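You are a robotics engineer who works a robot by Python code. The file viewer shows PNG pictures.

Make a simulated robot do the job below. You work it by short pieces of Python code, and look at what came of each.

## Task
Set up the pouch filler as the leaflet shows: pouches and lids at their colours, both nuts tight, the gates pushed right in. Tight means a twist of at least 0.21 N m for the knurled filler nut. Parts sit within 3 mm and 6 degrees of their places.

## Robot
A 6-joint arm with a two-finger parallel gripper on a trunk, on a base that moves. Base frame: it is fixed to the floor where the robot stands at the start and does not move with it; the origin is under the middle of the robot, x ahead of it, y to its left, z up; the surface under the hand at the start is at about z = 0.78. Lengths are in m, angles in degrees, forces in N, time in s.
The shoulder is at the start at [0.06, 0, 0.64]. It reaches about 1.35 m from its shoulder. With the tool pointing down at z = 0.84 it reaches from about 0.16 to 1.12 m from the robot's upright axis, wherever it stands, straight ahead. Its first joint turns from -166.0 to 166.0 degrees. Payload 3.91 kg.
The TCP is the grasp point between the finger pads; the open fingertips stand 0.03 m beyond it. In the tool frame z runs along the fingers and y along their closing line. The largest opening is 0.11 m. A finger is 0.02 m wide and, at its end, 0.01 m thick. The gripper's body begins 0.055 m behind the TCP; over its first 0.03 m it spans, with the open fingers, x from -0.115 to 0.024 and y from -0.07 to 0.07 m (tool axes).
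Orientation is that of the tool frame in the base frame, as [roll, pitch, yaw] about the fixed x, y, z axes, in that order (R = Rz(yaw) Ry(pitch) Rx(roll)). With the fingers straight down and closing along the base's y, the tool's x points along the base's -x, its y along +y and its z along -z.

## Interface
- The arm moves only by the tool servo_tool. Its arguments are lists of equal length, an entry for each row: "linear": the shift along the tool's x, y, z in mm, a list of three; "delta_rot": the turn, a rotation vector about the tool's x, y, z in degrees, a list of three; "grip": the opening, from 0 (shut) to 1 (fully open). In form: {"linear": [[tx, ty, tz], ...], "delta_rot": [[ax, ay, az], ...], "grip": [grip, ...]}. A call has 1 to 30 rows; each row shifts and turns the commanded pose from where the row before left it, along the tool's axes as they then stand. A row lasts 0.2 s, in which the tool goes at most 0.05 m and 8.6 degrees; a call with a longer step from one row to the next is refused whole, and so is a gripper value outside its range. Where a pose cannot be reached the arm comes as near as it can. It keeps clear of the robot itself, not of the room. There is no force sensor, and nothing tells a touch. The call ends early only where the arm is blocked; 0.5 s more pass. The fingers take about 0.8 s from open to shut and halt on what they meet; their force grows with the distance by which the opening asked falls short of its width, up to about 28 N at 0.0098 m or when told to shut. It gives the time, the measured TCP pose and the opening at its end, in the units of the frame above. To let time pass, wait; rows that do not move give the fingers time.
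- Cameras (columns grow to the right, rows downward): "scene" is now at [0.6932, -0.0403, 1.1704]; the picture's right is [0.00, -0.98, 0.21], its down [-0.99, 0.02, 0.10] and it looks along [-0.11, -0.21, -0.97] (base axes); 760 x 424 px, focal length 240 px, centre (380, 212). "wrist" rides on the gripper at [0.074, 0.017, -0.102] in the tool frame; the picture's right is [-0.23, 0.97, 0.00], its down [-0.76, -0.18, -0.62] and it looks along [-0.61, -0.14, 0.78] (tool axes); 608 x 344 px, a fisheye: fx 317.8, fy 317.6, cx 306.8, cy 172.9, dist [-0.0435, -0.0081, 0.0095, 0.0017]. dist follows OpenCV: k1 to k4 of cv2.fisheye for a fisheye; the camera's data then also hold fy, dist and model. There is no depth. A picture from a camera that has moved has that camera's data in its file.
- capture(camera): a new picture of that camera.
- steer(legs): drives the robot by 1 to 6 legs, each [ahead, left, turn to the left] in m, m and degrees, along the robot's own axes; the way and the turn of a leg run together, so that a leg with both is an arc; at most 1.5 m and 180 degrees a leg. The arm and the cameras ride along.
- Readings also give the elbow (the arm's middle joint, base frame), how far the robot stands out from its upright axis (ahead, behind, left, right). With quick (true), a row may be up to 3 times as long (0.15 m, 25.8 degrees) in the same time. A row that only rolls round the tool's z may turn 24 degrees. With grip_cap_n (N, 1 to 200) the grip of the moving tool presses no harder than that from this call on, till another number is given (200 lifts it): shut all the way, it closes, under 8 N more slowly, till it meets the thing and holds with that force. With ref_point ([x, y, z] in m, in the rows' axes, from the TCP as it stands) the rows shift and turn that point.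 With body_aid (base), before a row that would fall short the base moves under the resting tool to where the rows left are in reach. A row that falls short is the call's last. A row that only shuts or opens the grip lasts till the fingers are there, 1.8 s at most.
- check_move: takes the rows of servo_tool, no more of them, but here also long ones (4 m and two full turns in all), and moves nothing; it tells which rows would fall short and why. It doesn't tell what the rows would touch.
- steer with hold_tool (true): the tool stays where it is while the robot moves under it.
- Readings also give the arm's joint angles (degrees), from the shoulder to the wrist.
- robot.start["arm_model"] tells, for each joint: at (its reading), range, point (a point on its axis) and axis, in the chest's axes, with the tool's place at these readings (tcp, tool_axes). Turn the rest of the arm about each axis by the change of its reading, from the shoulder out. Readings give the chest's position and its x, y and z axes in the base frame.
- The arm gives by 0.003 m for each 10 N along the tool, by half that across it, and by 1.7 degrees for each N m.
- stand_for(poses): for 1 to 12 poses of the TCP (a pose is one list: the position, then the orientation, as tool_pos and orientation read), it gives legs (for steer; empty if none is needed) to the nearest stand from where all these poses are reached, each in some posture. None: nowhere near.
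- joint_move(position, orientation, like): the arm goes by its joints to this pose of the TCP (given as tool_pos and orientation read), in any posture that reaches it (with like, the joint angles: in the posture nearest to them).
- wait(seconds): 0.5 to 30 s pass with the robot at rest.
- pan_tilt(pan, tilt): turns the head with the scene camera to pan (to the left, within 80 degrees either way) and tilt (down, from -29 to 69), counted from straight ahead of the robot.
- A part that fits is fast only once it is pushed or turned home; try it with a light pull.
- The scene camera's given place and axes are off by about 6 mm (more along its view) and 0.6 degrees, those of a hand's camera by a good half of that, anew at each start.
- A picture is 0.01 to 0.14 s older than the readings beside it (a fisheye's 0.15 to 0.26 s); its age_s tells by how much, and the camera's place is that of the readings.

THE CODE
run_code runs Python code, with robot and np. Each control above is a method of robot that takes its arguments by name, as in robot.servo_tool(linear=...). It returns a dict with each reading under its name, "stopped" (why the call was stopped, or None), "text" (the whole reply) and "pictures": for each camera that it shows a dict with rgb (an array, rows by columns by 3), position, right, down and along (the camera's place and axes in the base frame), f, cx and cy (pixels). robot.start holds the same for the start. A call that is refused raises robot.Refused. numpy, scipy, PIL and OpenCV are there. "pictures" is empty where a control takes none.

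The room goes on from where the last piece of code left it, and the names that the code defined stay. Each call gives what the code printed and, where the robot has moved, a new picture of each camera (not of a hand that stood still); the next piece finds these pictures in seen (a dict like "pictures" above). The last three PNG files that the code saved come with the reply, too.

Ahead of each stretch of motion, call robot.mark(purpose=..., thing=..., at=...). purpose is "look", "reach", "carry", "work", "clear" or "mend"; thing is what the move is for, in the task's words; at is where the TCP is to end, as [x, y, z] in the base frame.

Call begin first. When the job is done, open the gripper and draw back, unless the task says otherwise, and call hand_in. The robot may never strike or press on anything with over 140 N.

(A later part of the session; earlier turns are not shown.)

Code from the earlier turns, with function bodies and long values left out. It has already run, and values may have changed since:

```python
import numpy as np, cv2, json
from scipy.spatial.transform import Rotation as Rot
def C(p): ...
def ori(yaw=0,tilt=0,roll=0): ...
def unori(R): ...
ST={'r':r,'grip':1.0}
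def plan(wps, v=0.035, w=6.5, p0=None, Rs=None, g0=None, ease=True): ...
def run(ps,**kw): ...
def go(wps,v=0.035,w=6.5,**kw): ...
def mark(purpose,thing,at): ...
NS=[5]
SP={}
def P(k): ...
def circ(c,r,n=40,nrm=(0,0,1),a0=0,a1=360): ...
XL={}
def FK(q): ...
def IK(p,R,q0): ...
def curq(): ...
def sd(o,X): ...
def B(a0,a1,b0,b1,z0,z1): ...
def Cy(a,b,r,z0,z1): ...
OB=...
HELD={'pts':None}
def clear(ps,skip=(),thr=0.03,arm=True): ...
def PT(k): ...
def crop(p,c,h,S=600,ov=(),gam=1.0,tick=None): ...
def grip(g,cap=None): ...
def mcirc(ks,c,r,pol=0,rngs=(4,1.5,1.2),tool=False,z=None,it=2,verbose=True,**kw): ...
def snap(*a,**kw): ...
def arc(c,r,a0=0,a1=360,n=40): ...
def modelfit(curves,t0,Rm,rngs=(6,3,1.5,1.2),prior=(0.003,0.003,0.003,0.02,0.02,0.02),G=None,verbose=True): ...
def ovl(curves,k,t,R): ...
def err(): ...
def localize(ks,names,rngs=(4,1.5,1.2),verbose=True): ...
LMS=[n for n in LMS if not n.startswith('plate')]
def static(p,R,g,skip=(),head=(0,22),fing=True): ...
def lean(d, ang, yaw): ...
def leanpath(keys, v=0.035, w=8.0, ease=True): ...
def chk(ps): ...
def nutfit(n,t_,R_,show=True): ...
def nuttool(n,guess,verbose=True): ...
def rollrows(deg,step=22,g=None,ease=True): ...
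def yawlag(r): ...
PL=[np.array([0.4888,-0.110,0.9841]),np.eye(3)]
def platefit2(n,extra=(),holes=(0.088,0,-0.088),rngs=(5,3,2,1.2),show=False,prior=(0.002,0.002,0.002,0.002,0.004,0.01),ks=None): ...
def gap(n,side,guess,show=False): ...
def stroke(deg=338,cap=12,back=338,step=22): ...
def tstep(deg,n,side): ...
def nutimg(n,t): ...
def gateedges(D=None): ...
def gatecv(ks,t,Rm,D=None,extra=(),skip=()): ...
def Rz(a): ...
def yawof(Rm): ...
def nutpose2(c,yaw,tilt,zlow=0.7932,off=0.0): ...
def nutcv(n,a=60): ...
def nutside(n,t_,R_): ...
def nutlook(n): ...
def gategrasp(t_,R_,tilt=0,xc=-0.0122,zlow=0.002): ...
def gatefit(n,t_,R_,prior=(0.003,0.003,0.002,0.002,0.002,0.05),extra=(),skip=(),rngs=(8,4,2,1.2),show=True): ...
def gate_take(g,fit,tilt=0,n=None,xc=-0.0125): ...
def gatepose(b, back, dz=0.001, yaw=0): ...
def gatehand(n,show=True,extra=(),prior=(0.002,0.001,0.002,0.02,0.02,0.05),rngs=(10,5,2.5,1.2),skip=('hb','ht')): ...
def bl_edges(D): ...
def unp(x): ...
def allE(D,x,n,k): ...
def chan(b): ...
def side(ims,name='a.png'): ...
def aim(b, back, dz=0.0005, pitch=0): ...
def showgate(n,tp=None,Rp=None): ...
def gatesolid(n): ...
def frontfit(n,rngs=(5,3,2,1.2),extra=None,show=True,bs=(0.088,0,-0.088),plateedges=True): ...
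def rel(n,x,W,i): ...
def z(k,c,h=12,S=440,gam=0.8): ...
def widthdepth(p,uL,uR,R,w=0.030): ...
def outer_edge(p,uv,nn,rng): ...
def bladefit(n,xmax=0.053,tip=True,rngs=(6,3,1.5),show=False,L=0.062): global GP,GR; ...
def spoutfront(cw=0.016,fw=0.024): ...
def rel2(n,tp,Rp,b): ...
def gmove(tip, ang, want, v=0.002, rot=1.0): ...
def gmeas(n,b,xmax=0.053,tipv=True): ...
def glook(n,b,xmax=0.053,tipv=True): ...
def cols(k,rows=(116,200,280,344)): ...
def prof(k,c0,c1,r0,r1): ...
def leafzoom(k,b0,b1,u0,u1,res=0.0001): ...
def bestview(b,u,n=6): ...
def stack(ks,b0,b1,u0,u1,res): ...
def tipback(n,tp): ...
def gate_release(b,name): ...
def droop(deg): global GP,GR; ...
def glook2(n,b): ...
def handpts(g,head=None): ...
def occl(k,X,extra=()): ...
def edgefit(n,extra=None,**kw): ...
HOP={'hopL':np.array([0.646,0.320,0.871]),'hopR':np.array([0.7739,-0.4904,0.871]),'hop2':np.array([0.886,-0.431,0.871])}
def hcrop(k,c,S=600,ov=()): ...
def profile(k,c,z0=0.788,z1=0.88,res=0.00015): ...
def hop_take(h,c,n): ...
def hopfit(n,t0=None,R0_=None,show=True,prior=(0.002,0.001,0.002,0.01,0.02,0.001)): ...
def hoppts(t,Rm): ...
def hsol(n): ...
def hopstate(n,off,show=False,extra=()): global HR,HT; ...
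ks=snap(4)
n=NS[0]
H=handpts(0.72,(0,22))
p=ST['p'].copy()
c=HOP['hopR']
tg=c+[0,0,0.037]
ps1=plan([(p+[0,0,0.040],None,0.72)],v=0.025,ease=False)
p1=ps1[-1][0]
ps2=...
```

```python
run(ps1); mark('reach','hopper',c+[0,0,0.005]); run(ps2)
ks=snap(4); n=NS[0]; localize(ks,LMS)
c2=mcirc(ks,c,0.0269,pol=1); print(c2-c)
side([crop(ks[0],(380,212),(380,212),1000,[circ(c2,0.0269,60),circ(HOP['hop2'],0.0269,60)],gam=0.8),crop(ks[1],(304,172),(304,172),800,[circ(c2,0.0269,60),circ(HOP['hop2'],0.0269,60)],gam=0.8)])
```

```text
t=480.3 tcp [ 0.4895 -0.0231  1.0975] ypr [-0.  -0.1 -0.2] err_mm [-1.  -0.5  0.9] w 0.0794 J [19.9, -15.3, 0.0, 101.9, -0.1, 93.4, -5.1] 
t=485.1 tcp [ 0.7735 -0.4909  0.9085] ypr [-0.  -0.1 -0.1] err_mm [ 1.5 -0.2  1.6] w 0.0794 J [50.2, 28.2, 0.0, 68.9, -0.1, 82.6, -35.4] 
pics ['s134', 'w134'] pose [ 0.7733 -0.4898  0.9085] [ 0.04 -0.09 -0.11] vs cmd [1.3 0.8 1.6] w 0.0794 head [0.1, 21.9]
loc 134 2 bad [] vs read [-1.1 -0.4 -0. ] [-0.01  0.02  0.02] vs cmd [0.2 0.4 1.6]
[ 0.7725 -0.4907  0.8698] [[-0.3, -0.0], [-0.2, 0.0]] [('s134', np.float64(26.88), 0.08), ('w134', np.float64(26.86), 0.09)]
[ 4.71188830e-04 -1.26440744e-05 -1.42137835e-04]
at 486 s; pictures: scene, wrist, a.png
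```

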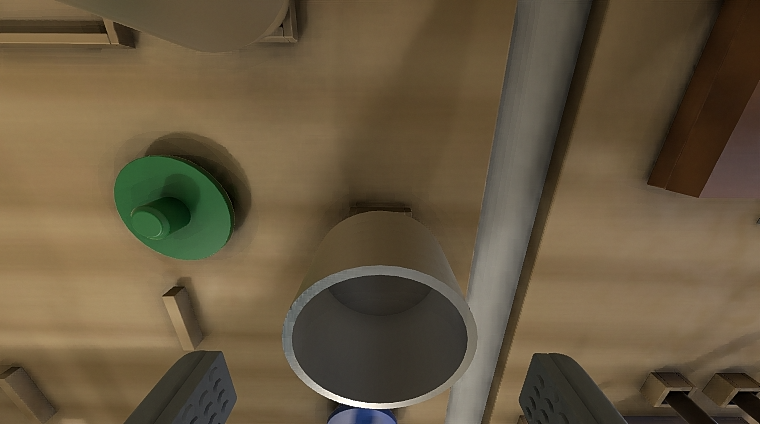

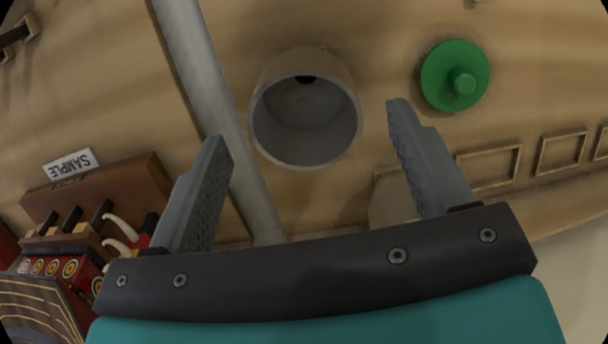

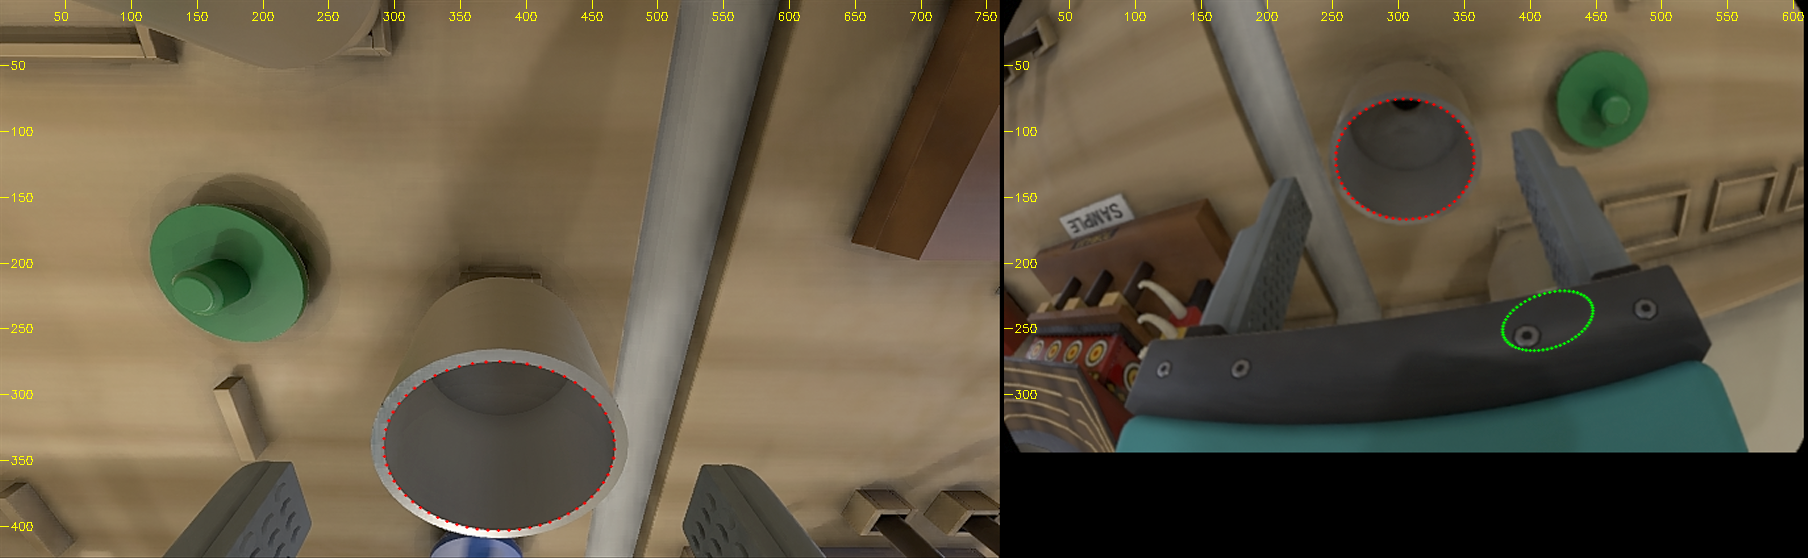

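```python
hop_take('hopR',c2,n); n=NS[0]
HT,HR=hopfit(n,np.array([0,0,0.005]),np.eye(3))
HELD['pts']=hoppts(HT,HR)
p=ST['p']; hole=PL[0]+PL[1]@[0,0,0]; tg=np.array([hole[0],hole[1],0.984+HT[2]+0.078+0.007])
ps=leanpath([(p,0,0,0,0),(p+[0,0,0.022],0,0,0,0),((0.735,-0.44,0.99),0,0,0,0),((0.60,-0.255,1.10),0,0,0,0),((0.50,-0.125,1.105),0,0,0,0),(tg+[0.0006,-0.0003,0],0,0,0,0)],v=0.032)
clear(ps,skip=('hopR_holder',)); chk(ps)
```

```text
t=486.8 tcp [ 0.7733 -0.4911  0.8748] ypr [ 0.1 -0.   0. ] err_mm [1.  0.  1.7] w 0.0743 J [50.2, 28.5, 0.0, 72.0, 0.0, 79.2, -35.4] 
t=488.0 tcp [ 0.7736 -0.4915  0.8753] ypr [ 0.1 -0.1  0. ] err_mm [ 1.3 -0.4  2.2] w 0.0599 J [50.2, 28.6, 0.0, 71.8, 0.0, 79.4, -35.4] 
pics ['s135', 'w135'] pose [ 0.7732 -0.4903  0.8753] [ 0.05 -0.13  0.02] vs cmd [0.9 0.8 2.2] w 0.0599 head [0.1, 21.9]
fit dx [0.1  0.15 0.01] [ 0.17  0.12 -0.  ] [('s135', 8, 0.1, 0.16), ('w135', 61, 0.0, 0.12), ('w135', 42, 0.0, 0.13), ('s135', 19, -0.1, 0.31), ('w135', 18, -0.1, 0.29)]
hopper rim in tool [0.1  0.15 5.01] tilt [ 0.17  0.12 -0.  ] neck [ 2.600e-01 -8.000e-02  8.301e+01]
rows 20 endq [ 31. -14. 103.   0.  91. -16.] held-table 6@0; held-plate 7@19; held-sp2 17@19; held-gMb 18@19; held-gM 18@19; held-HL 28@19; held-rail 30@19
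every row is in reach
at 489 s; pictures: scene, wrist, a.png
```

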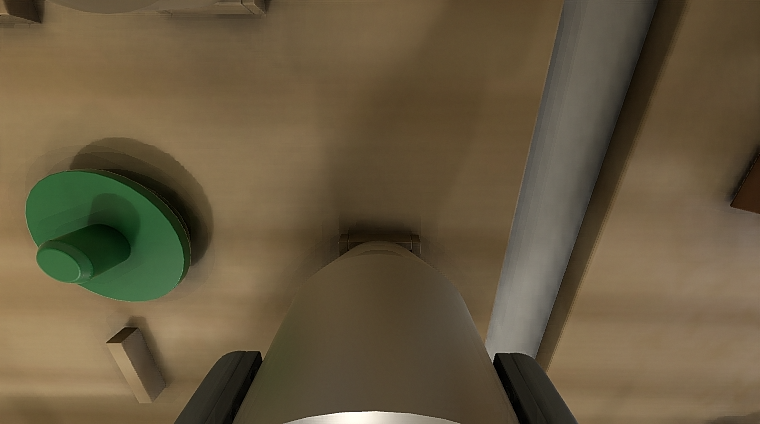

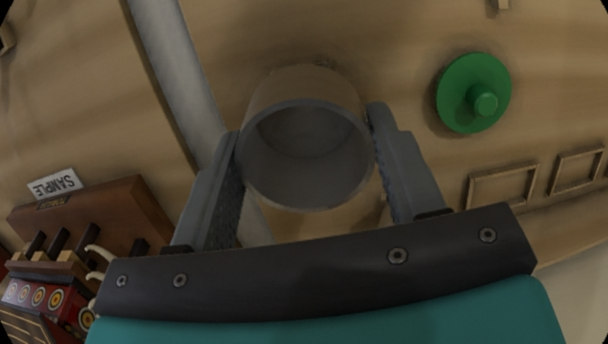

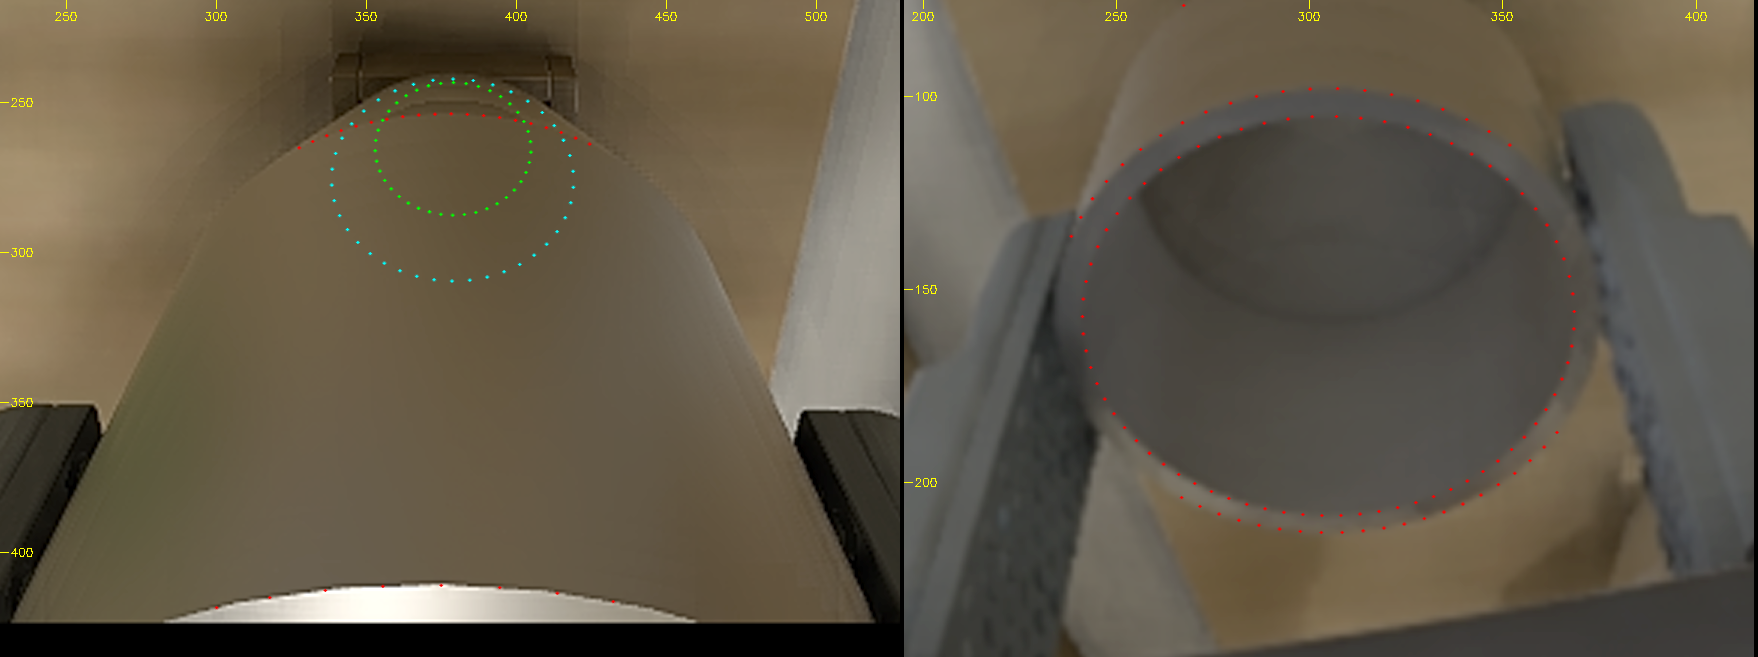

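```python
mark('carry','hopper',[tg[0],tg[1],1.058]); run(ps)
ks=snap(4); n=NS[0]; localize(ks,LMS); d=hopstate(n,0.0,True,extra=[OB['HL']])
```

```text
t=493.0 tcp [ 0.4897 -0.1086  1.0744] ypr [ 0.1 -0.1  0. ] err_mm [-0.6  1.6  0.4] w 0.0595 J [31.0, -14.1, 0.0, 103.2, 0.0, 90.9, -16.2] 
pics ['s136', 'w136'] pose [ 0.4898 -0.1081  1.075 ] [ 0.07 -0.08 -0.02] vs cmd [-0.4  2.2  1. ] w 0.0595 head [0.1, 21.9]
loc 136 7 bad [] vs read [-0.  -0.2 -0.1] [-0.01  0.01 -0.01] vs cmd [-0.5  2.   0.9]
fit dx [ 0.01 -0.07  0.05] [-0.08 -0.02 -0.  ] [('s136', 8, 0.1, 0.14), ('w136', 67, 0.1, 0.17), ('w136', 41, 0.0, 0.16), ('s136', 19, -0.2, 0.24), ('w136', 20, -0.2, 0.2)]
hopper rim in tool [0.11 0.08 5.06] tilt [ 0.09  0.1  -0.  ] neck [ 2.400e-01 -4.000e-02  8.306e+01]
plate [ 0.4898 -0.1097  0.9839] neck-hole mm [-0.37  1.41  7.96] axis lean deg [0.18 0.12] rim z 1.0699
at 494 s; pictures: scene, wrist, a.png
```

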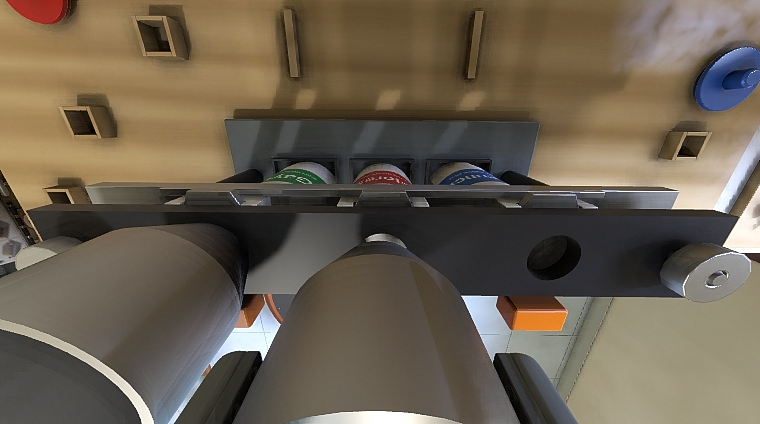

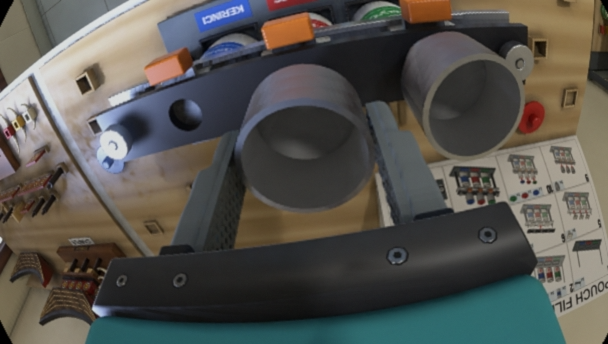

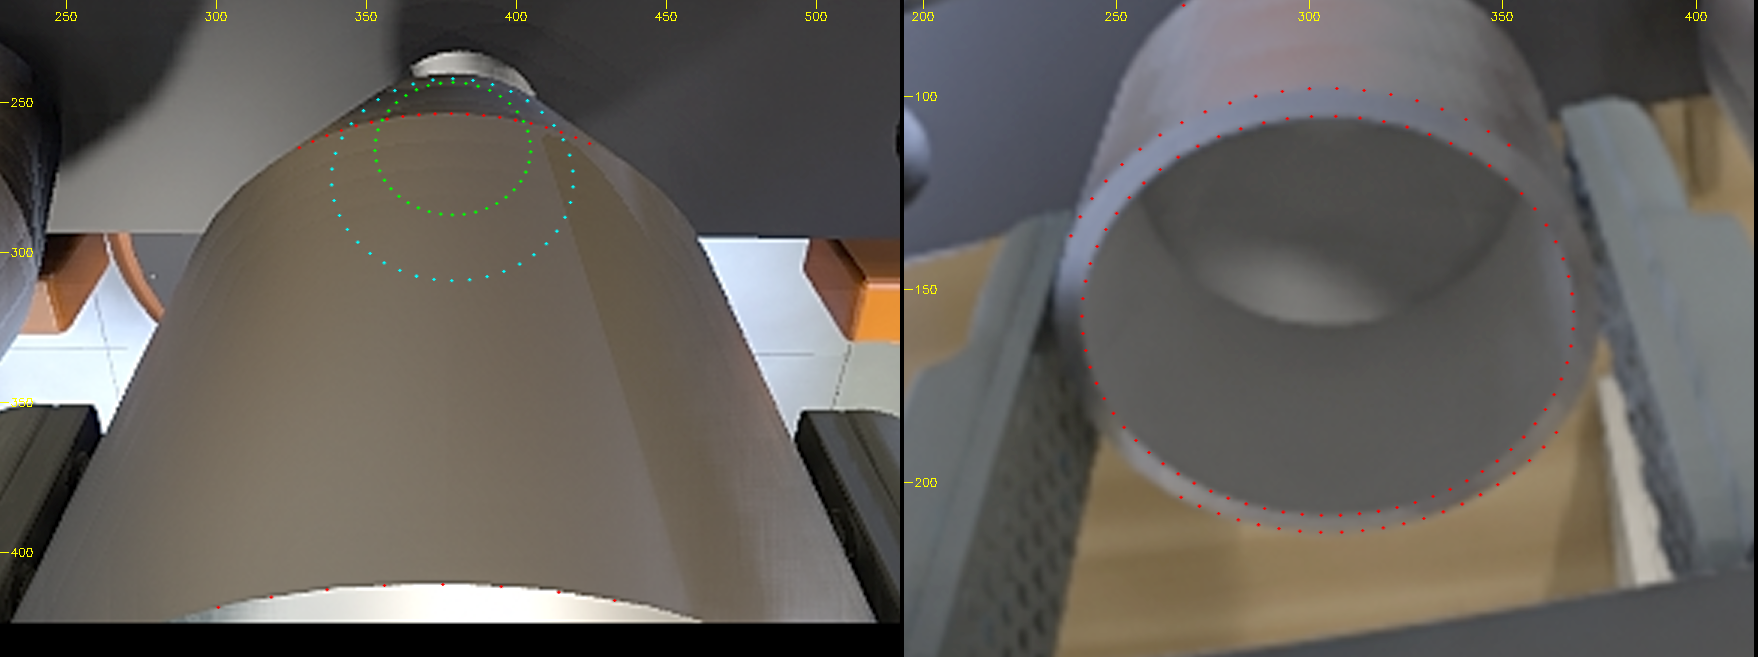

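```python
p=ST['p']; go([(p+[0.0006,-0.0013,-0.0062],None,0)],v=0.004)
ks=snap(4); n=NS[0]; localize(ks,LMS); d=hopstate(n,0.0,False,extra=[OB['HL']])
```

```text
t=495.2 tcp [ 0.4891 -0.1098  1.0678] ypr [ 0.1 -0.1  0. ] err_mm [-1.8  1.7 -0. ] w 0.0595 J [31.2, -14.1, 0.0, 103.9, 0.0, 90.2, -16.4] 
pics ['s137', 'w137'] pose [ 0.4894 -0.1099  1.0681] [ 0.05 -0.11  0.  ] vs cmd [-1.5  1.6  0.3] w 0.0595 head [0.1, 21.9]
loc 137 7 bad [] vs read [ 0.1 -0.2 -0. ] [-0.01 -0.   -0.01] vs cmd [-1.4  1.4  0.3]
hopper rim in tool [0.11 0.1  5.06] tilt [ 0.08  0.1  -0.  ] neck [ 0.25 -0.   83.06]
plate [ 0.4896 -0.1098  0.9839] neck-hole mm [-0.56 -0.34  1.12] axis lean deg [0.21 0.08] rim z 1.063
at 496 s; pictures: scene, wrist
```

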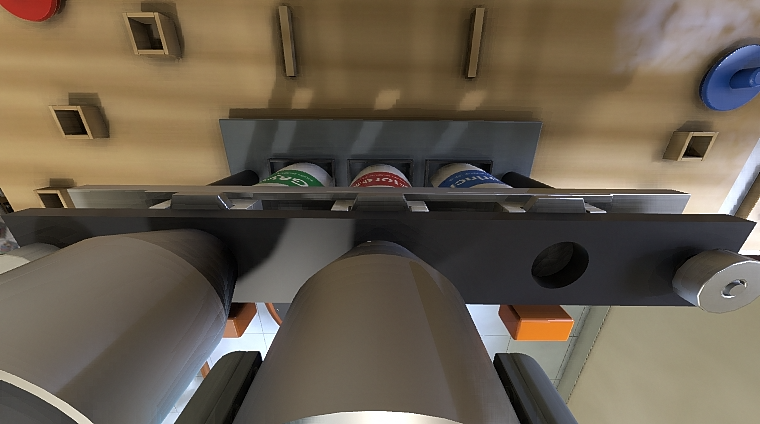

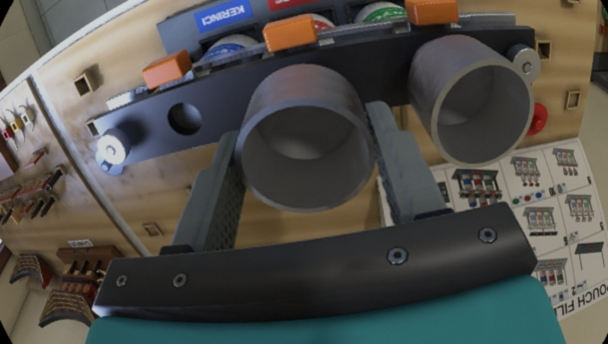

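```python
p=ST['p']; go([(p+[0.0005,0.0002,-0.001],None,0),(p+[0.0005,0.0002,-0.0052],None,0)],v=0.003)
ks=snap(4); n=NS[0]; localize(ks,LMS); d=hopstate(n,0.0,False,extra=[OB['HL']])
if d[2]<-0.003 and abs(HT[2]-0.00506)<0.0003:
    p=ST['p']; go([(p+[0,0,-(0.009+d[2])-0.002],None,0)],v=0.003)
    ks=snap(4); n=NS[0]; localize(ks,LMS); d=hopstate(n,0.0,False,extra=[OB['HL']])
```

```text
t=496.7 tcp [ 0.4902 -0.1118  1.064 ] ypr [ 0.1 -0.1  0.1] err_mm [-1.1 -0.5  1.4] w 0.0595 J [31.3, -14.1, 0.0, 104.4, 0.1, 89.7, -16.5] 
pics ['s138', 'w138'] pose [ 0.49   -0.1105  1.063 ] [ 0.09 -0.09  0.08] vs cmd [-1.3  0.9  0.4] w 0.0595 head [0.1, 21.9]
loc 138 7 bad [] vs read [ 0.1 -0.1  0.1] [ 0.   -0.   -0.01] vs cmd [-1.3  0.8  0.4]
hopper rim in tool [0.1  0.09 5.07] tilt [ 0.04  0.11 -0.  ] neck [2.500e-01 4.000e-02 8.307e+01]
plate [ 0.4898 -0.11    0.9838] neck-hole mm [-0.11 -0.41 -3.81] axis lean deg [ 0.19 -0.04] rim z 1.058
t=498.1 tcp [ 0.4881 -0.1099  1.0571] ypr [0.1 0.1 0. ] err_mm [-3.3  1.5  1.7] w 0.0595 J [31.2, -14.2, 0.0, 105.1, 0.1, 89.0, -16.4] 
pics ['s139', 'w139'] pose [ 0.4892 -0.1098  1.058 ] [ 0.05  0.09 -0.  ] vs cmd [-2.2  1.5  2.6] w 0.0595 head [0.1, 21.9]
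loc 139 7 bad [] vs read [ 0.1 -0.1  0.1] [-0.   -0.01  0.  ] vs cmd [-2.1  1.5  2.7]
hopper rim in tool [0.11 0.09 5.06] tilt [ 0.09  0.09 -0.  ] neck [ 2.400e-01 -3.000e-02  8.306e+01]
plate [ 0.4896 -0.1098  0.984 ] neck-hole mm [-0.45 -0.13 -8.97] axis lean deg [-0.    0.09] rim z 1.0531
at 499 s; pictures: scene, wrist
```

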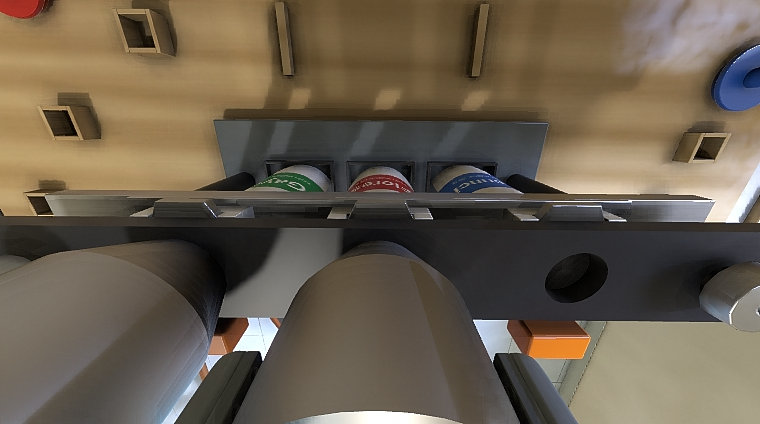

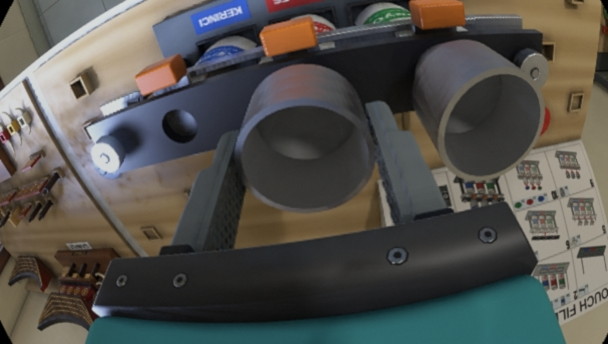

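```python
p=ST['p'].copy(); HELD['pts']=None
OB['HM']=Cy(0.4895,-0.1099,0.030,0.984,1.053)
c=HOP['hop2']; tg=c+[-0.001,0,0.037]
g0=ST['grip']; ST['grip']=0.66
for yw in(-90,90):
    ps1=plan([(p+[0,0,0.040],None,0.66)],v=0.025,ease=False); p1=ps1[-1][0]
    ps2=leanpath([(p1,0,0,0,0.66),(p1+[0.04,-0.035,0.008],0,0,yw*0.1,0.66),((0.72,-0.31,1.03),0,0,yw*0.7,0.65),((0.865,-0.425,0.945),0,0,yw,0.63),(tg,0,0,yw,0.63)],v=0.04)
    clear(ps1+ps2,skip=(),thr=0.045); chk(ps1+ps2)
ST['grip']=g0
```

```text
rows 18 endq [43. 37. 55.  0. 88. 62.] elbow-HM 2@17; fing-HM 5@0; fing-hop2 8@17; upper-HM 12@17; fing-HL 13@0; fing-backboard 19@17; upper-gR 24@17; elbow-gR 25@17; upper-gM 25@17; body-wall 33@17; wrist-wall 33@17; fore-wall 33@17; elbow-gM 35@17; elbow-plate 37@17; fing-wall 38@17; upper-plate 39@17; wcam-wall 44@17; elbow-gRb 44@17; upper-gRb 44@17; upper-gMb 45@17
every row is in reach
rows 18 endq [  43.   37.   55.    0.   88. -118.] elbow-HM 2@17; fing-HM 5@0; fing-hop2 8@17; upper-HM 12@17; fing-HL 13@0; fing-backboard 19@17; upper-gR 24@17; elbow-gR 25@17; upper-gM 25@17; body-wall 33@17; wrist-wall 33@17; fore-wall 33@17; elbow-gM 35@17; elbow-plate 37@17; fing-wall 38@17; upper-plate 39@17; elbow-gRb 44@17; upper-gRb 44@17; upper-gMb 45@17
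every row is in reach
at 499 s; pictures: scene, wrist
```

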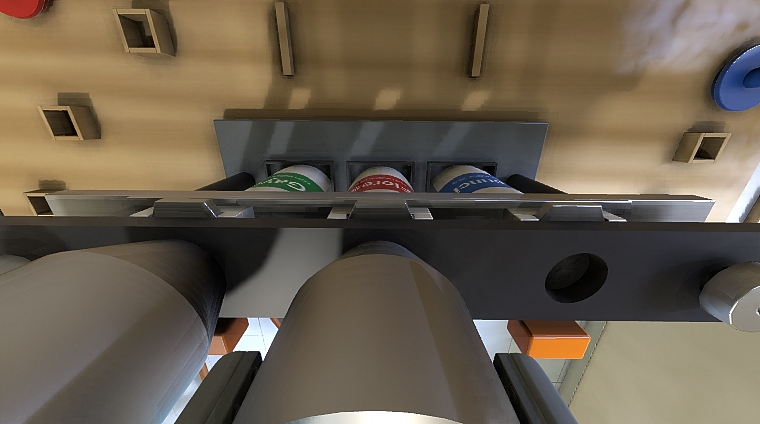

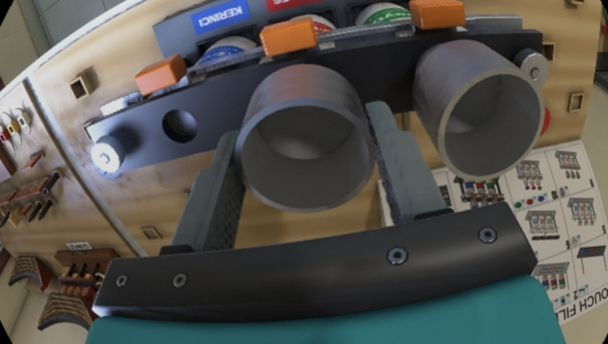

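```python
print(ST['r']['text'])
print(robot.start['arm_model'])
def armclr(p,R,obs=('HL','HM','HR_','plate','gR','gM','gL','nutR','nutL','table')):
    q,er=IK(p,R,curq()); a=FK(q)[2]; tt=np.linspace(0,1,60)[:,None]; out={}
    for k,X in(('upper',a['sh']+(a['el']-a['sh'])*tt),('fore',a['f0']+(a['wr']-a['f0'])*tt),('elbow',a['el'][None])):
        out[k]=min((round(sd(OB[o],X).min()*1000),o) for o in obs if o in OB)
    return np.round(q),a['sh'].round(3),a['el'].round(3),out
print('hop2',armclr(HOP['hop2']+[0,0,0.005],ori(-90)))
print('hopR',armclr(HOP['hopR']+[0,0,0.005],ori(0)))
for l in('lidG','lidB','lidR'): print(l,armclr(XL[l]+[0,0,0.032],ori(0)))
```

```text
clock: 498.6
tool_pos: [0.4434, -0.2318, 1.057]
orientation: [180.0, 0.1, 165.2]
grip_width: 0.0595
joint angles: [31.3, -14.2, 0.0, 105.0, 0.1, 89.0, -16.5]
elbow: [-0.0266, 0.0519, 1.2283]
robot x, y, heading: [0.0005, 0.0038, -0.0]
stands out: [0.563, 0.305, 0.305, 0.305]
chest position: [0.0614, -0.0003, 0.6395]
chest axes: [[1.0, 0.0, -0.0013], [0.0, 1.0, 0.0003], [0.0013, -0.0003, 1.0]]
head pan, tilt: [0.1, 21.9]
{'at': [2.12, -5.2, 0.0, 88.6, 0.0, 96.5, -2.13], 'range': [[-164.0, 164.0], [-84.0, 118.0], [0.0, 0.0], [2.0, 147.0], [-164.0, 164.0], [-115.0, 115.0], [-172.0, 172.0]], 'point': [[-0.0013, 0.0, -0.1493], [-0.0016, 0.0, 0.0007], [-0.0182, 0.0006, 0.1777], [-0.0108, 0.0004, 0.5952], [0.1575, -0.0059, 0.6617], [0.5268, -0.0196, 0.7054], [0.5271, -0.0196, 0.6354]], 'axis': [[0.0026, -0.0001, -1.0], [0.037, 0.9993, 0.0], [0.0, 0.0, 0.0], [0.037, 0.9993, 0.0], [0.9924, -0.0368, 0.1174], [0.037, 0.9993, 0.0], [0.0042, -0.0002, -1.0]], 'slides': [False, False, False, False, False, False, False], 'tcp': [0.5277, -0.0196, 0.5004], 'tool_axes': [[-1.0, -0.0002, -0.0042], [-0.0002, 1.0, -0.0002], [0.0042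, -0.0002, -1.0]]}
hop2 (array([43., 37., 58.,  0., 85., 62.]), array([0.057, 0.016, 0.64 ]), array([ 0.405, -0.173,  1.084]), {'upper': (81, 'HM'), 'fore': (98, 'HM'), 'elbow': (81, 'HM')})
hopR (array([ 50.,  29.,  71.,   0.,  79., -35.]), array([0.057, 0.016, 0.64 ]), array([ 0.326, -0.175,  1.135]), {'upper': (165, 'HM'), 'fore': (144, 'nutR'), 'elbow': (167, 'HM')})
lidG (array([ 43.,  25.,  82.,   0.,  73., -28.]), array([0.057, 0.016, 0.64 ]), array([ 0.318, -0.125,  1.156]), {'upper': (173, 'HM'), 'fore': (120, 'HM'), 'elbow': (176, 'HM')})
lidB (array([ 57.,  16.,  96.,   0.,  68., -42.]), array([0.057, 0.016, 0.64 ]), array([ 0.207, -0.122,  1.199]), {'upper': (281, 'HM'), 'fore': (139, 'nutR'), 'elbow': (291, 'HM')})
lidR (array([ -4.,   8., 106.,   0.,  66.,  19.]), array([0.057, 0.016, 0.64 ]), array([0.179, 0.057, 1.221]), {'upper': (295, 'table'), 'fore': (163, 'nutL'), 'elbow': (336, 'HL')})
at 499 s; pictures: none, as the robot has not moved
```

```python
c=HOP['hop2']
for yw in(0,-10,-20):
  for tl in(30,35,40,45):
    R=ori(yw,tl); cp=c-[0,0,0.017]; p_=cp-R@[0,0,0.017]
    s=static(p_,R,0.72,skip=('hop2',))
    H=handpts(0.72,(0,22)); hh={k:round(sd(OB['hop2'],p_+X@R.T).min()*1000) for k,X in H.items()}
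    a_=armclr(p_,R)
    print(yw,tl,p_.round(3),[(round(x[0]*1000),x[1],x[2]) for x in s],hh,a_[0],a_[3])
for tl in(35,40):
    R=ori(0,tl); cp=np.array([0.4895,-0.198,1.053-0.017]); p_=cp-R@[0,0,0.017]
    print('place',tl,[(round(x[0]*1000),x[1],x[2]) for x in static(p_,R,0.66)],armclr(p_,R))
```

```text
0 30 [ 0.879 -0.435  0.868] [(32, 'fing', 'backboard'), (33, 'head', 'wall'), (39, 'neck', 'wall')] {'fing': 10, 'body': 42, 'head': 67, 'wcam': 104, 'neck': 89} [ 47.  27.  79.  20.  50. -42.] {'upper': (170, 'HM'), 'fore': (130, 'nutR'), 'elbow': (173, 'HM')}
0 35 [ 0.878 -0.435  0.867] [(32, 'fing', 'backboard'), (41, 'head', 'wall'), (51, 'neck', 'wall')] {'fing': 10, 'body': 41, 'head': 68, 'wcam': 104, 'neck': 87} [ 48.  26.  82.  26.  45. -47.] {'upper': (181, 'HM'), 'fore': (125, 'nutR'), 'elbow': (184, 'HM')}
0 40 [ 0.877 -0.435  0.866] [(31, 'fing', 'backboard'), (49, 'head', 'wall'), (59, 'wcam', 'lidG')] {'fing': 10, 'body': 40, 'head': 69, 'wcam': 105, 'neck': 84} [ 48.  25.  84.  33.  41. -53.] {'upper': (191, 'HM'), 'fore': (119, 'nutR'), 'elbow': (194, 'HM')}
0 45 [ 0.876 -0.435  0.865] [(31, 'fing', 'backboard'), (48, 'wcam', 'lidG'), (58, 'head', 'wall')] {'fing': 10, 'body': 39, 'head': 70, 'wcam': 106, 'neck': 82} [ 49.  24.  87.  41.  37. -60.] {'upper': (199, 'HM'), 'fore': (111, 'nutR'), 'elbow': (202, 'HM')}
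-10 30 [ 0.879 -0.433  0.868] [(24, 'fing', 'backboard'), (28, 'head', 'wall'), (33, 'neck', 'wall')] {'fing': 10, 'body': 42, 'head': 67, 'wcam': 104, 'neck': 89} [ 46.  26.  80.  14.  46. -28.] {'upper': (174, 'HM'), 'fore': (131, 'nutR'), 'elbow': (177, 'HM')}
-10 35 [ 0.878 -0.433  0.867] [(23, 'fing', 'backboard'), (36, 'head', 'wall'), (46, 'neck', 'wall')] {'fing': 10, 'body': 41, 'head': 68, 'wcam': 104, 'neck': 87} [ 46.  25.  83.  19.  40. -32.] {'upper': (186, 'HM'), 'fore': (125, 'nutR'), 'elbow': (189, 'HM')}
-10 40 [ 0.877 -0.433  0.866] [(23, 'fing', 'backboard'), (44, 'head', 'wall'), (56, 'wcam', 'lidG')] {'fing': 10, 'body': 40, 'head': 69, 'wcam': 105, 'neck': 84} [ 47.  24.  86.  25.  35. -37.] {'upper': (196, 'HM'), 'fore': (118, 'nutR'), 'elbow': (199, 'HM')}
-10 45 [ 0.876 -0.433  0.865] [(23, 'fing', 'backboard'), (45, 'wcam', 'lidG'), (53, 'head', 'wall')] {'fing': 10, 'body': 39, 'head': 70, 'wcam': 106, 'neck': 82} [ 47.  23.  89.  33.  30. -45.] {'upper': (204, 'HM'), 'fore': (109, 'nutR'), 'elbow': (208, 'HM')}
-20 30 [ 0.88  -0.432  0.868] [(16, 'fing', 'backboard'), (25, 'head', 'wall'), (30, 'neck', 'wall')] {'fing': 10, 'body': 42, 'head': 67, 'wcam': 104, 'neck': 89} [ 44.  26.  81.   7.  44. -13.] {'upper': (175, 'HM'), 'fore': (127, 'HM'), 'elbow': (178, 'HM')}
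-20 35 [ 0.879 -0.431  0.867] [(15, 'fing', 'backboard'), (33, 'head', 'wall'), (42, 'neck', 'wall')] {'fing': 10, 'body': 41, 'head': 68, 'wcam': 104, 'neck': 87} [ 45.  24.  84.   9.  38. -15.] {'upper': (187, 'HM'), 'fore': (126, 'HM'), 'elbow': (190, 'HM')}
-20 40 [ 0.878 -0.431  0.866] [(15, 'fing', 'backboard'), (40, 'head', 'wall'), (53, 'wcam', 'lidG')] {'fing': 10, 'body': 40, 'head': 69, 'wcam': 105, 'neck': 84} [ 45.  23.  87.  12.  31. -18.] {'upper': (197, 'HM'), 'fore': (119, 'nutR'), 'elbow': (201, 'HM')}
-20 45 [ 0.877 -0.43   0.865] [(15, 'fing', 'backboard'), (41, 'wcam', 'lidG'), (48, 'head', 'wall')] {'fing': 10, 'body': 39, 'head': 70, 'wcam': 106, 'neck': 82} [ 45.  22.  90.  18.  24. -23.] {'upper': (206, 'HM'), 'fore': (110, 'nutR'), 'elbow': (210, 'HM')}
place 35 [(7, 'fing', 'HM'), (20, 'fing', 'nutR'), (24, 'fing', 'rodR')] (array([ 50., -22., 116.,  23.,  58., -42.]), array([0.057, 0.016, 0.64 ]), array([-0.088,  0.117,  1.208]), {'upper': (347, 'table'), 'fore': (207, 'HM'), 'elbow': (585, 'HL')})
place 40 [(7, 'fing', 'HM'), (20, 'fing', 'nutR'), (24, 'fing', 'rodR')] (array([ 51., -23., 118.,  28.,  55., -46.]), array([0.057, 0.016, 0.64 ]), array([-0.095,  0.128,  1.204]), {'upper': (347, 'table'), 'fore': (206, 'HM'), 'elbow': (593, 'HL')})
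at 499 s; pictures: none, as the robot has not moved
```

```python
p=ST['p'].copy(); Rg=ori(0,30); cp=c-[0,0,0.017]; pg=cp-Rg@[0,0,0.017]; tg=pg-Rg@[0,0,0.042]
print(unori(lean(180,30,0)))
mark('clear','hopper',p+[0,0,0.04]); grip(0.66)
ps1=plan([(p+[0,0.0005,0.040],None,0.66)],v=0.025,ease=False); p1=ps1[-1][0]
ps2=leanpath([(p1,180,0,0,0.66),(p1+[0.04,-0.035,0.008],180,3,0,0.68),((0.70,-0.31,1.04),180,22,0,0.72),(tg-Rg@[0,0,0.045],180,30,0,0.72),(tg,180,30,0,0.72)],v=0.04)
clear(ps1+ps2,skip=(),thr=0.06); chk(ps1+ps2)
```

```text
[ 1.08548871e-15  3.00000000e+01 -4.05109900e-15]
t=499.2 tcp [ 0.489  -0.1111  1.0547] ypr [ 0.1 -0.   0.1] err_mm [-2.4  0.3 -0.7] w 0.0725 J [31.3, -14.2, 0.0, 105.4, 0.1, 88.7, -16.5] 
rows 17 endq [ 48.  24.  79.  20.  53. -42.] fing-HM 5@0; fing-HL 13@0; fing-hop2 15@16; fing-plate 51@0; head-wall 54@16; fing-gM 56@0; fing-gR 59@0; fing-backboard 59@16; neck-wall 60@16; fing-gL 60@0
every row is in reach
at 499 s; pictures: scene, wrist
```

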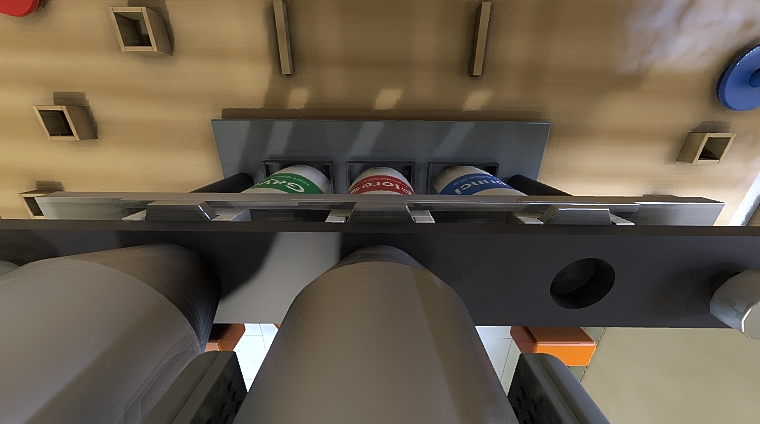

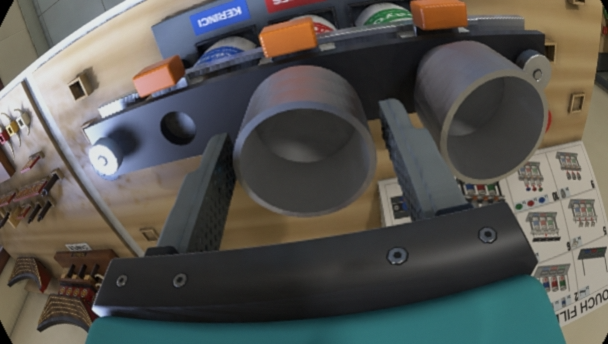

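```python
run(ps1); mark('reach','hopper',pg); run(ps2)
ks=snap(4); n=NS[0]; localize(ks,LMS)
c2=mcirc(ks,c,0.0269,pol=1); print(c2-c)
side([crop(ks[0],(380,212),(380,212),1000,[circ(c2,0.0269,60),np.array([[0.975,b,0.857] for b in np.arange(-0.6,-0.3,0.005)]),np.array([[0.935,b,0.857] for b in np.arange(-0.6,-0.3,0.005)])],gam=0.8),crop(ks[1],(304,172),(304,172),800,[circ(c2,0.0269,60)],gam=0.8)])
```

```text
t=500.1 tcp [ 0.4894 -0.1099  1.095 ] ypr [0.1 0.1 0. ] err_mm [-1.9  0.9 -0.4] w 0.0725 J [31.2, -13.9, 0.0, 100.9, 0.1, 92.8, -16.4] 
t=504.0 tcp [ 0.8579 -0.4332  0.9052] ypr [ 0.3 30.  -0. ] err_mm [-0.4  1.4  0.9] w 0.0798 J [47.8, 23.7, 0.0, 79.0, 20.1, 52.9, -41.9] 
pics ['s140', 'w140'] pose [ 0.858  -0.4336  0.9077] [ 2.700e-01  3.004e+01 -3.000e-02] vs cmd [-0.3  1.   3.4] w 0.0798 head [0.1, 21.9]
loc 140 0 bad [] vs read [0. 0. 0.] [0. 0. 0.] vs cmd [-0.3  1.   3.4]
[ 0.8891 -0.4339  0.871 ] [[-0.4, -0.1], [-0.3, 0.0]] [('s140', np.float64(26.72), 0.08), ('w140', np.float64(26.82), 0.09)]
[0.00120479 0.00071111 0.00076148]
at 505 s; pictures: scene, wrist, a.png
```

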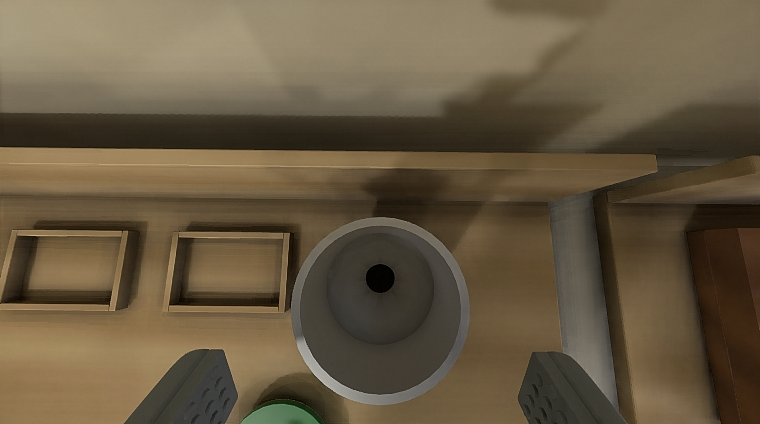

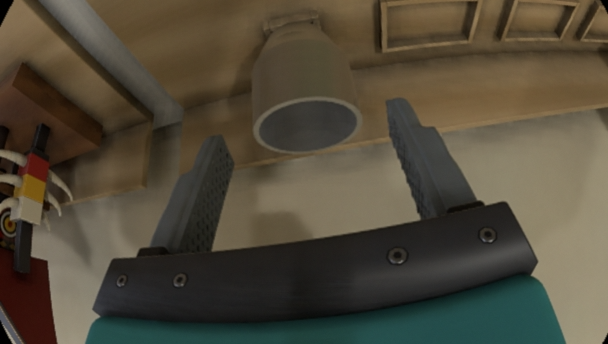

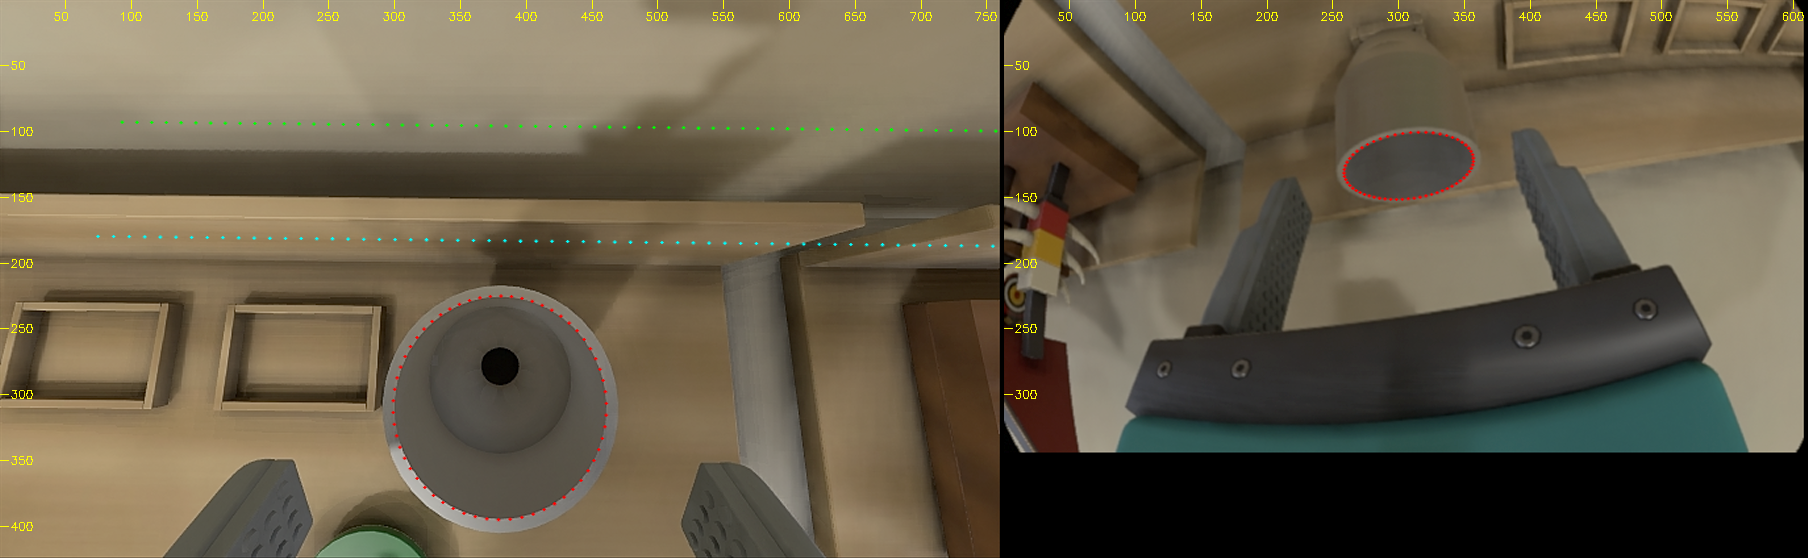

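```python
e=err(); cp=c2-[0,0,0.017]; pg=cp-Rg@[0,0,0.017]
mark('reach','hopper',pg); go([(pg-e,Rg,0.68)],v=0.018); grip(0,15); OB.pop('hop2'); OB['hop2_holder']=B(c[0]-0.02,c[0]+0.02,c[1]-0.02,c[1]+0.02,0.79,0.803)
ks=snap(4); n=NS[0]; P(ks[0]); T,R=SP[n]
t0=R.T@(c2-T); R0h=R.T@ori(0,0); print(t0*1000,np.degrees(Rot.from_matrix(R0h).as_rotvec()))
def hpts(t,Rm): return [t+circ(np.array([0,0,z]),r,50)@Rm.T for z,r in((0,0.0269),(0.04,0.0299),(0.069,0.018),(0.078,0.0125))]
side([crop(PT(ks[0]),(378,300),(180,124),900,hpts(t0,R0h),gam=0.8),crop(PT(ks[1]),(305,110),(140,110),850,hpts(t0,R0h),gam=0.7)])
```

```text
t=506.1 tcp [ 0.88   -0.4341  0.8679] ypr [ 0.2 30.   0.1] err_mm [-0.8  0.8  2.7] w 0.0749 J [47.0, 26.3, 0.0, 79.1, 20.5, 50.2, -42.1] 
t=507.3 tcp [ 0.88   -0.4338  0.8683] ypr [ 0.3 30.  -0.2] err_mm [-0.8  1.1  3.1] w 0.0599 J [46.9, 26.2, 0.0, 79.2, 20.3, 49.9, -42.1] 
pics ['s141', 'w141'] pose [ 0.8803 -0.4335  0.8684] [ 0.32 30.09 -0.25] vs cmd [-0.6  1.4  3.1] w 0.0599 head [0.1, 21.9]
[-8.90420249 -0.39517796  2.15706869] [-0.16471571 30.09407127  0.2451323 ]
at 508 s; pictures: scene, wrist, a.png
```

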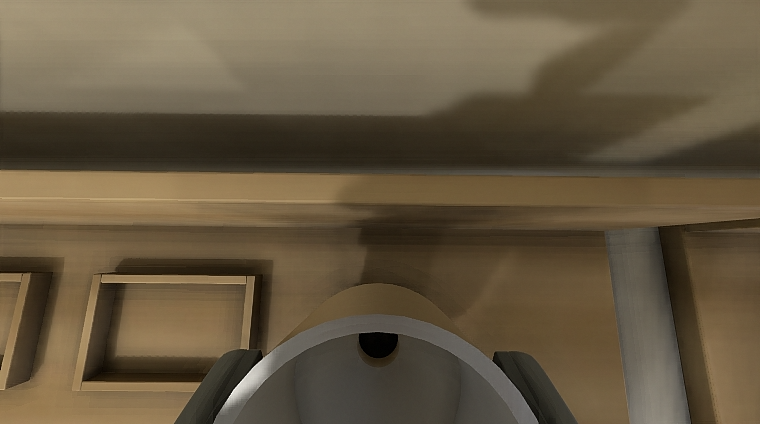

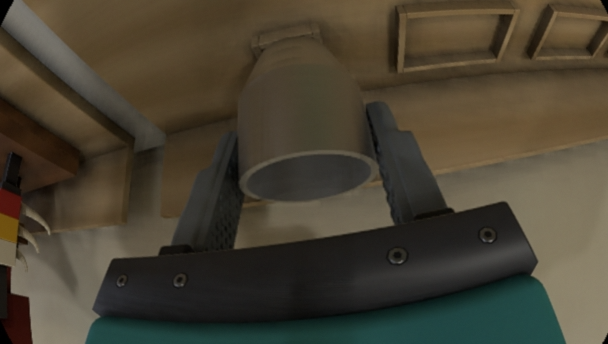

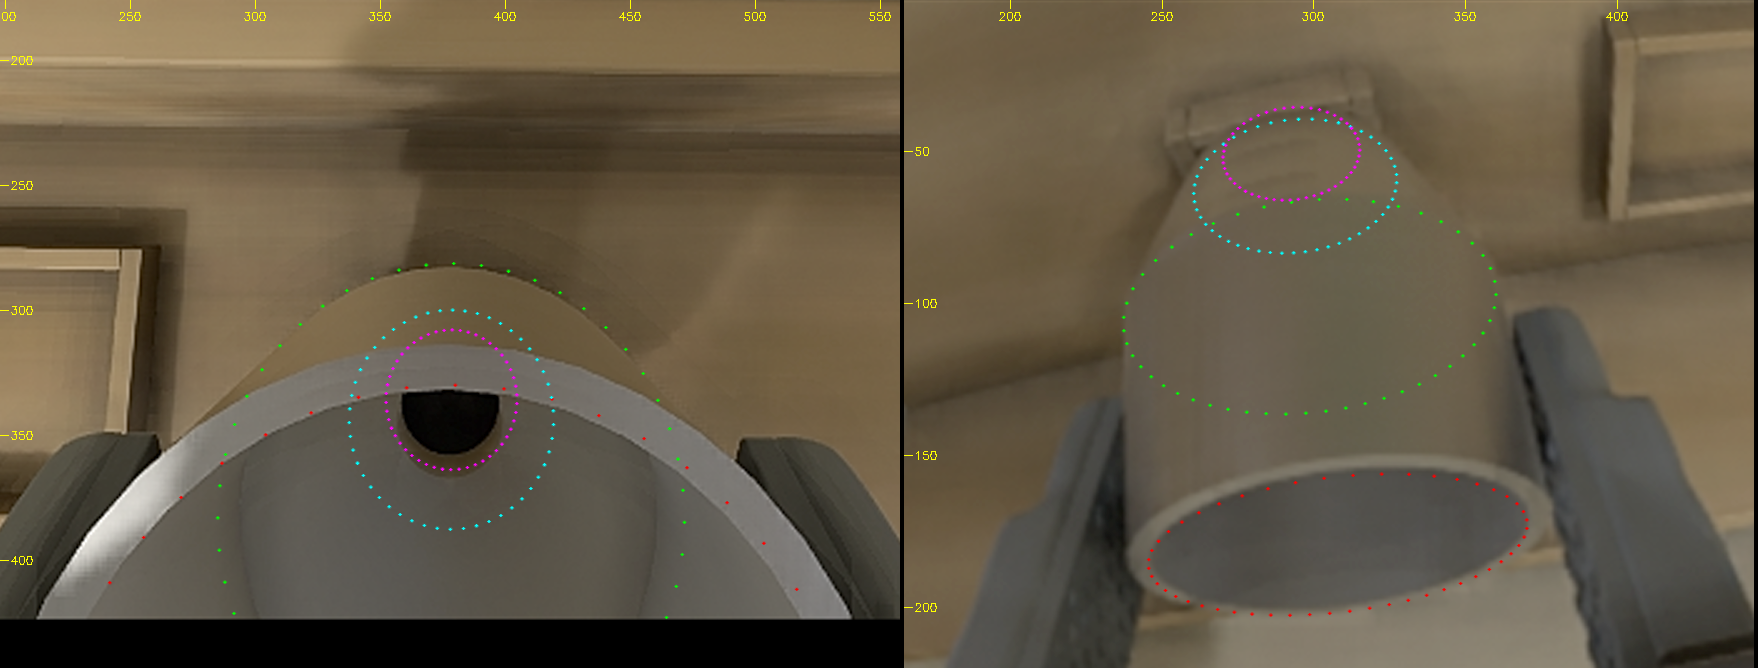

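```python
def hopfit(n,t0=None,R0_=None,show=True,prior=(0.002,0.001,0.002,0.01,0.02,0.001),neck=True):
    s_,w_='s%d'%n,'w%d'%n; cv=[]; T,R=SP[n]
    for k in(s_,w_):
        for r_ in(0.0269,0.0299):
            X,Tn=arc([0,0,0],r_,0,360,72); ok=~occl(k,T+(t0+X@R0_.T)@R.T)
            if r_>0.029: ok&=(abs(X[:,1])<0.024)
            if ok.sum()>3: cv.append((k,(X[ok],Tn[ok])))
    cv.append((s_,arc([0,0,0.040],0.0299,140,220,30)))
    if neck: cv.append((s_,arc([0,0,0.078],0.0095,-80,80,20)))
    t,Rm=modelfit(cv,t0,R0_,rngs=(4,2.5,1.5,1.2),prior=prior,G=PT,verbose=show)
    print('hopper rim in tool',(t*1000).round(2),'tilt',np.degrees(Rot.from_matrix(Rm).as_rotvec()).round(2),'neck',((t+Rm@[0,0,0.078])*1000).round(2))
    if show: side([crop(PT(s_),(378,300),(180,124),900,[ovl(cv,s_,t,Rm)],gam=0.8),crop(PT(w_),(305,110),(140,110),850,[ovl(cv,w_,t,Rm)]+hpts(t,Rm)[1:],gam=0.7)])
    return t,Rm
HT,HR=hopfit(n,t0,R0h,neck=False); HT,HR=hopfit(n,HT,HR)
HELD['pts']=hoppts(HT,HR)
p=ST['p']; hole=PL[0]+PL[1]@[0,-0.088,0]; tg=hole+[0,0,0.008]-Rg@(HT+HR@[0,0,0.078]); print(tg)
ps=leanpath([(p,180,30,0,0),(p+[0,0,0.02],180,30,0,0),((0.825,-0.41,0.985),180,30,0,0),((0.62,-0.28,1.09),180,30,0,0),((0.497,-0.205,1.098),180,30,0,0),(tg+[0.001,-0.001,0],180,30,0,0)],v=0.032)
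clear(ps,skip=('hop2_holder',),thr=0.05); chk(ps)
```

```text
fit dx [0.81 0.49 0.32] [ 0.22  0.13 -0.  ] [('s141', 25, 0.1, 0.14), ('s141', 21, -0.0, 0.13), ('w141', 71, 0.1, 0.17), ('w141', 26, -0.0, 0.13), ('s141', 30, -0.0, 0.1)]
hopper rim in tool [-8.1   0.09  2.48] tilt [ 0.05 30.22  0.3 ] neck [31.16  0.13 69.88]
fit dx [-0.  0. -0.] [-0.02 -0.02  0.  ] [('s141', 24, 0.1, 0.16), ('s141', 21, -0.0, 0.14), ('w141', 71, 0.1, 0.17), ('w141', 26, -0.0, 0.12), ('s141', 30, 0.0, 0.1), ('s141', 20, 0.0, 0.07)]
hopper rim in tool [-8.1   0.09  2.48] tilt [3.000e-02 3.021e+01 3.000e-01] neck [31.14  0.16 69.89]
[ 0.48157437 -0.19811137  1.0680932 ]
rows 20 endq [ 49. -20. 112.  18.  64. -38.] held-table 5@0; held-plate 8@19; held-backboard 16@0; held-sp3 18@19; held-gRb 19@19; held-gR 19@19; held-HM 29@19; held-nutR 30@19; fing-backboard 30@0; held-rail 31@19; head-wall 32@0; neck-wall 37@0; held-rodR 39@19; held-bossR 44@19; fing-HM 47@19; fing-table 50@0
every row is in reach
at 508 s; pictures: scene, wrist, a.png
```

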